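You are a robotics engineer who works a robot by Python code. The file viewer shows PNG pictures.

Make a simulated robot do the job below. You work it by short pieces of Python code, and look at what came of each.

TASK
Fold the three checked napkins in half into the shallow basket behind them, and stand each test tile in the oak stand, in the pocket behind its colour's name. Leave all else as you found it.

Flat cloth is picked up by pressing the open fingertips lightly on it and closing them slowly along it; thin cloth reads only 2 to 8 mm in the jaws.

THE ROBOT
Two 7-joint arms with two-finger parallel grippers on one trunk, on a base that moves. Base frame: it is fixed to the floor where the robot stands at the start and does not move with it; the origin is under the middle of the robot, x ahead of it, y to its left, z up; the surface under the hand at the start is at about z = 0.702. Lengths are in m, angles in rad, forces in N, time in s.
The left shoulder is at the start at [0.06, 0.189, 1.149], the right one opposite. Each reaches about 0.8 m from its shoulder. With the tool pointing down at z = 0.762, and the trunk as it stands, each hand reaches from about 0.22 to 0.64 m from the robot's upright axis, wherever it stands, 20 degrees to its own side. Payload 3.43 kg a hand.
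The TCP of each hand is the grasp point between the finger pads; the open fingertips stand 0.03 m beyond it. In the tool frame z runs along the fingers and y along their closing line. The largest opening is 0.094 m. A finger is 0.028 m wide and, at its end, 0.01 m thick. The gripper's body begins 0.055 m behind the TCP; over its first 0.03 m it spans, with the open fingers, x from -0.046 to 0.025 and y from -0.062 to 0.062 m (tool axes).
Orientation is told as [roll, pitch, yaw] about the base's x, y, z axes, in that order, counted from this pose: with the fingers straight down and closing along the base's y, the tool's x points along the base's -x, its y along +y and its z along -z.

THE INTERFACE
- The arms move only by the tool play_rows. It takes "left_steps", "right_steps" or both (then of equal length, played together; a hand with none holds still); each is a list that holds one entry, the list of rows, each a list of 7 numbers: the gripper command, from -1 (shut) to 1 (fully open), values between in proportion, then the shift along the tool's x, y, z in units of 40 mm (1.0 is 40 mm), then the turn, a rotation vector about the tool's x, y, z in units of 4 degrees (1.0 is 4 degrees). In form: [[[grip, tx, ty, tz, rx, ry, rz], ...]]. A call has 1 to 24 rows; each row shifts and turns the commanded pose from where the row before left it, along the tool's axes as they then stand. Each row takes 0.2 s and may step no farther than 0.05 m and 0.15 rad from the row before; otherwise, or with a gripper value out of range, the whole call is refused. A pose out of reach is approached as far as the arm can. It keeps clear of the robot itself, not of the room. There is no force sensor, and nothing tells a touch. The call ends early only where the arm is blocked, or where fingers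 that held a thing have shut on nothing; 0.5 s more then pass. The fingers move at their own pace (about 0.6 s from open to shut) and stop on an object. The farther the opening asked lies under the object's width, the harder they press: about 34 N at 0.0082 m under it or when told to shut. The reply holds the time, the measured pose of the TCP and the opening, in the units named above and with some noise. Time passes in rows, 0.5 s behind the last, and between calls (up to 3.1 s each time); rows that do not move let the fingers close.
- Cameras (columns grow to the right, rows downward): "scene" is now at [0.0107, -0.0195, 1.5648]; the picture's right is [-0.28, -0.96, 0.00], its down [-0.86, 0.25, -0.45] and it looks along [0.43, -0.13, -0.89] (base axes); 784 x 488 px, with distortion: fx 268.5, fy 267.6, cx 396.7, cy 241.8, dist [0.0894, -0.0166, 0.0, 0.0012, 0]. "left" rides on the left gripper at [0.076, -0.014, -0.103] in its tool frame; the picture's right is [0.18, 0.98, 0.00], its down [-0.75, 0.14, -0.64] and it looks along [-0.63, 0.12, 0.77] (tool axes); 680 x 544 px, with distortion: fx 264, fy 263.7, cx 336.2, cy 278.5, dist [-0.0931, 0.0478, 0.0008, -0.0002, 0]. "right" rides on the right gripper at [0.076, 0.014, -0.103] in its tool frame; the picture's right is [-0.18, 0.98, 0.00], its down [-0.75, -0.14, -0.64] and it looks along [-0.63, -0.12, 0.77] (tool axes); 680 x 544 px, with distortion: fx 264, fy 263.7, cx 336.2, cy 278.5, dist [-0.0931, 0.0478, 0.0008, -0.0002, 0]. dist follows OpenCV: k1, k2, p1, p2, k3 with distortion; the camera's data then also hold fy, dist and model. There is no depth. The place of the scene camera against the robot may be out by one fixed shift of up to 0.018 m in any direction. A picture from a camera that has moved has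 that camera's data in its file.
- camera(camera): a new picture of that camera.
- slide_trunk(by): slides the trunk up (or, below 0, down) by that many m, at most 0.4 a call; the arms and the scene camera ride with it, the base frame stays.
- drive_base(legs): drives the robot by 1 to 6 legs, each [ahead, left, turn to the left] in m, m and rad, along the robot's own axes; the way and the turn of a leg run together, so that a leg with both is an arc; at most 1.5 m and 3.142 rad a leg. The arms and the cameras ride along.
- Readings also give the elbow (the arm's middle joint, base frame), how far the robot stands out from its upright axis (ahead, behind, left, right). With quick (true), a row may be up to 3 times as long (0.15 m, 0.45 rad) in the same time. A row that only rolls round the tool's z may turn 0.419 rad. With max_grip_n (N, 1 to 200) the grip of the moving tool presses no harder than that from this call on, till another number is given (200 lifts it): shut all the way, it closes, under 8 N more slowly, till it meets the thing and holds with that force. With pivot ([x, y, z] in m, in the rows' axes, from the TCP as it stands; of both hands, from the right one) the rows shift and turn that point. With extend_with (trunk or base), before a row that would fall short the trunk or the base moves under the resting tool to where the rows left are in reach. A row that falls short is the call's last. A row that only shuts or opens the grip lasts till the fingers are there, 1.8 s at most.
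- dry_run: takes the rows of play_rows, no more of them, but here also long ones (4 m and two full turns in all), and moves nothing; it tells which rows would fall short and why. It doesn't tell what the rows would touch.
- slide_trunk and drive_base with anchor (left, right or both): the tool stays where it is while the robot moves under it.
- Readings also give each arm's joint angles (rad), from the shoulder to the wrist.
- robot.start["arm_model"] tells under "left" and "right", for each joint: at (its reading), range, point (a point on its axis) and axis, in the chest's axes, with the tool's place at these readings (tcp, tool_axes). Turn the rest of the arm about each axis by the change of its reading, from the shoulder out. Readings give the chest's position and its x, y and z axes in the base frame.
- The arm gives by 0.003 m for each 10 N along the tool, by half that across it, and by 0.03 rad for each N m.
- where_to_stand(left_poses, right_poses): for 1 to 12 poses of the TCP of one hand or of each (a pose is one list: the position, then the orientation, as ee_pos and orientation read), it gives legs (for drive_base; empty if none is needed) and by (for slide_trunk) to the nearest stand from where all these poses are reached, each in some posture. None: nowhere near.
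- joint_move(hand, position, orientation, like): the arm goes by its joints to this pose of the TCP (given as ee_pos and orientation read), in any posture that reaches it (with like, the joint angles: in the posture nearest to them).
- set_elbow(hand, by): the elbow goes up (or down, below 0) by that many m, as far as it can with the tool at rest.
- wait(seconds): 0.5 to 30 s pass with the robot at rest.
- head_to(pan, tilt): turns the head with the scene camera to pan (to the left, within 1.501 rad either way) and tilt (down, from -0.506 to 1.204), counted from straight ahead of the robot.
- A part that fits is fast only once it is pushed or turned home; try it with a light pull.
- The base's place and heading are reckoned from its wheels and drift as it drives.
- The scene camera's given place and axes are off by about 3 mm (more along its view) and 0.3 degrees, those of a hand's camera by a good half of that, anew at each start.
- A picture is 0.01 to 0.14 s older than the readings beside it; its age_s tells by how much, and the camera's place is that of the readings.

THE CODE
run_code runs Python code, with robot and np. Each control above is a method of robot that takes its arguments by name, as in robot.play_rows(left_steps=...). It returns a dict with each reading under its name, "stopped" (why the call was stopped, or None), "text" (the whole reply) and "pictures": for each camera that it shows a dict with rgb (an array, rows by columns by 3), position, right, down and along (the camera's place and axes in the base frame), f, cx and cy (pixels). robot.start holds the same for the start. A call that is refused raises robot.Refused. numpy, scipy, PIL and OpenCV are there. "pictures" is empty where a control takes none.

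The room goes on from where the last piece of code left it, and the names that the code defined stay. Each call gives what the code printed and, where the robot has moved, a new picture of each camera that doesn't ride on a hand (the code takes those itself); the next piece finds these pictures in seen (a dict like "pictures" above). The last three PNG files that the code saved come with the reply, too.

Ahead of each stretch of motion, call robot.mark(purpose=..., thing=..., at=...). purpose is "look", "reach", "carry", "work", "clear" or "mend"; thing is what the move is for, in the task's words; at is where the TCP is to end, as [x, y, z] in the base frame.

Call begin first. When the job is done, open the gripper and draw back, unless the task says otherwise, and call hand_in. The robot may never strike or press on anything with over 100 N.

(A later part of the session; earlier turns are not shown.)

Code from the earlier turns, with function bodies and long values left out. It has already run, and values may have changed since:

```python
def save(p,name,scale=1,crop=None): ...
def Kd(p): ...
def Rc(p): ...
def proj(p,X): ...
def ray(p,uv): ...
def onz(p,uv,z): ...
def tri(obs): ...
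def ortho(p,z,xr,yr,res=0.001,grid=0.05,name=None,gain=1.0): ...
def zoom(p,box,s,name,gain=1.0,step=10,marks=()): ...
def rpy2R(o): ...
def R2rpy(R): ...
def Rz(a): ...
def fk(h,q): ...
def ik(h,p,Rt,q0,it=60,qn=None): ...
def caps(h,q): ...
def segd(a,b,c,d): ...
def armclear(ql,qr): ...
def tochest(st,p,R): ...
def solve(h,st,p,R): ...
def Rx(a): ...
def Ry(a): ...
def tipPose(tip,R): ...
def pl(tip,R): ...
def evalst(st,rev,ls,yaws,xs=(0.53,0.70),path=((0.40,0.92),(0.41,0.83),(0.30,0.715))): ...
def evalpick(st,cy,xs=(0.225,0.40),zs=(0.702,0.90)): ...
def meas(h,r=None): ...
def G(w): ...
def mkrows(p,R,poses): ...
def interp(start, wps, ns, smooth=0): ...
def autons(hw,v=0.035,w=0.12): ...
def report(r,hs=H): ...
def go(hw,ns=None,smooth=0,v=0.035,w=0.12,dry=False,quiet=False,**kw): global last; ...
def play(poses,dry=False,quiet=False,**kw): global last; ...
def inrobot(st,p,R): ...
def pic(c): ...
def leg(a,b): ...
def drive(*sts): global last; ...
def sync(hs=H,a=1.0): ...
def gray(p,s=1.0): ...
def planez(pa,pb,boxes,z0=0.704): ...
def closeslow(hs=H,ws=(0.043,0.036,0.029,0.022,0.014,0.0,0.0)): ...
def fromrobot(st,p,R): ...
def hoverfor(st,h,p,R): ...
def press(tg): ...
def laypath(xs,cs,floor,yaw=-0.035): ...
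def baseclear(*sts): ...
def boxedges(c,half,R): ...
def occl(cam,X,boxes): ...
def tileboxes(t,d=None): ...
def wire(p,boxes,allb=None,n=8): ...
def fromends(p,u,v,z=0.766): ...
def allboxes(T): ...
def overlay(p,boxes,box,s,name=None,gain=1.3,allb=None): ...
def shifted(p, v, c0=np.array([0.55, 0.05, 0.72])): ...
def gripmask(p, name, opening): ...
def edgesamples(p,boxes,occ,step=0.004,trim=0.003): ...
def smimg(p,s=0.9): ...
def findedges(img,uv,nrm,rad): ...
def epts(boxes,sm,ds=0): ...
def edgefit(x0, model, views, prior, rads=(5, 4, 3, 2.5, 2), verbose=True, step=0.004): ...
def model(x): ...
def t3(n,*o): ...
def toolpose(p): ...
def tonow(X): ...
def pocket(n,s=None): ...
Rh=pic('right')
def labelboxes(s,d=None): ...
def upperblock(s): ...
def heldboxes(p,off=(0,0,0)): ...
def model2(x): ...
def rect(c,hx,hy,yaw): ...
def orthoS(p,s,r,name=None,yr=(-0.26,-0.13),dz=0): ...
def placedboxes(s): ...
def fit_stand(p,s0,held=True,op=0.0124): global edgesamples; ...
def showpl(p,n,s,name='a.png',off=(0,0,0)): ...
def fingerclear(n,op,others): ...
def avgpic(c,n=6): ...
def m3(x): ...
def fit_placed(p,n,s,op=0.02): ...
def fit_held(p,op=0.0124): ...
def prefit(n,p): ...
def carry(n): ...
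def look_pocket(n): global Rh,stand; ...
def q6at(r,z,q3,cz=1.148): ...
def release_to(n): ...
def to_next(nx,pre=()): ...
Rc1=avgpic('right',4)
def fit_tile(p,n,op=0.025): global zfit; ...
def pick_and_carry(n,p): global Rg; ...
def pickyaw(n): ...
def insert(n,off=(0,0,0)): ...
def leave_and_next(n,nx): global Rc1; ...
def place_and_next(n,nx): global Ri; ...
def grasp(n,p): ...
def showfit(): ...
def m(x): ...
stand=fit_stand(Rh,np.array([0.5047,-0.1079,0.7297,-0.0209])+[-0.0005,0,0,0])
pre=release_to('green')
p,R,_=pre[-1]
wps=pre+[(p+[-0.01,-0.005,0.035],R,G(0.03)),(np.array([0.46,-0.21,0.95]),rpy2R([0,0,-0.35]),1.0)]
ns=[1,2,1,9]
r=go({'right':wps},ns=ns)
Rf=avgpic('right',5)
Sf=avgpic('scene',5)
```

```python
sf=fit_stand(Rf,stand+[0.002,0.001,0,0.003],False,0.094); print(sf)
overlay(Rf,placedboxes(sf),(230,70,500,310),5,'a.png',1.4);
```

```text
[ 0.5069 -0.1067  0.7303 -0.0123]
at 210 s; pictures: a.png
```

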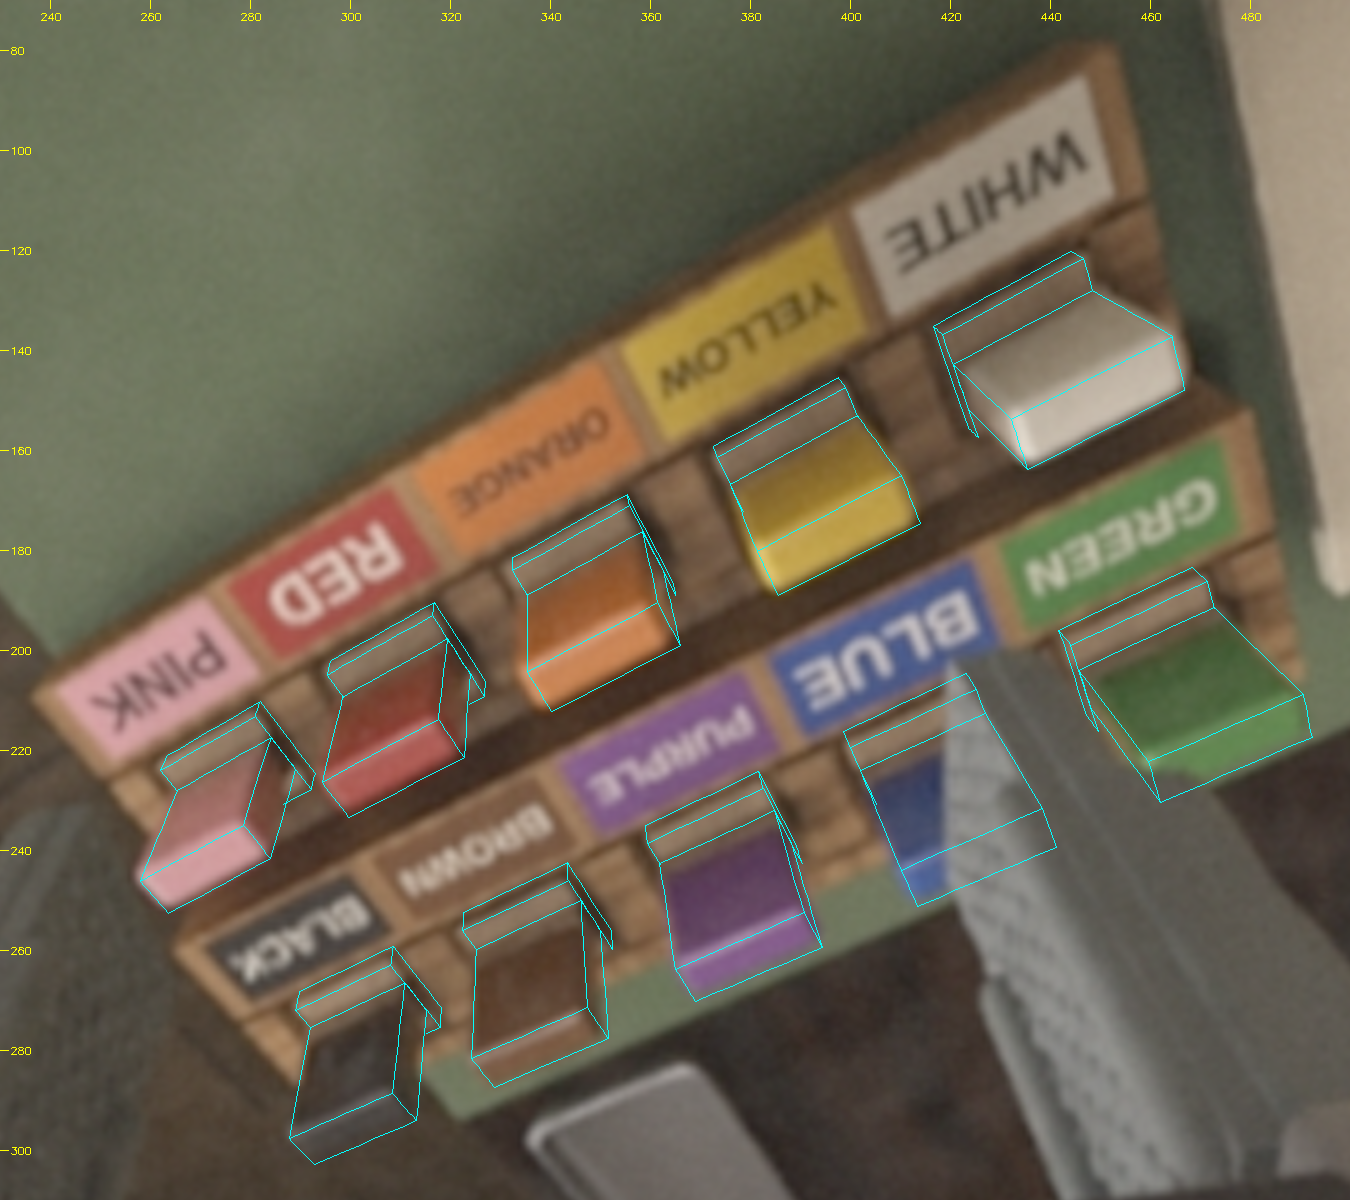

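Request:
hand_in()

```text
Handed in.
```

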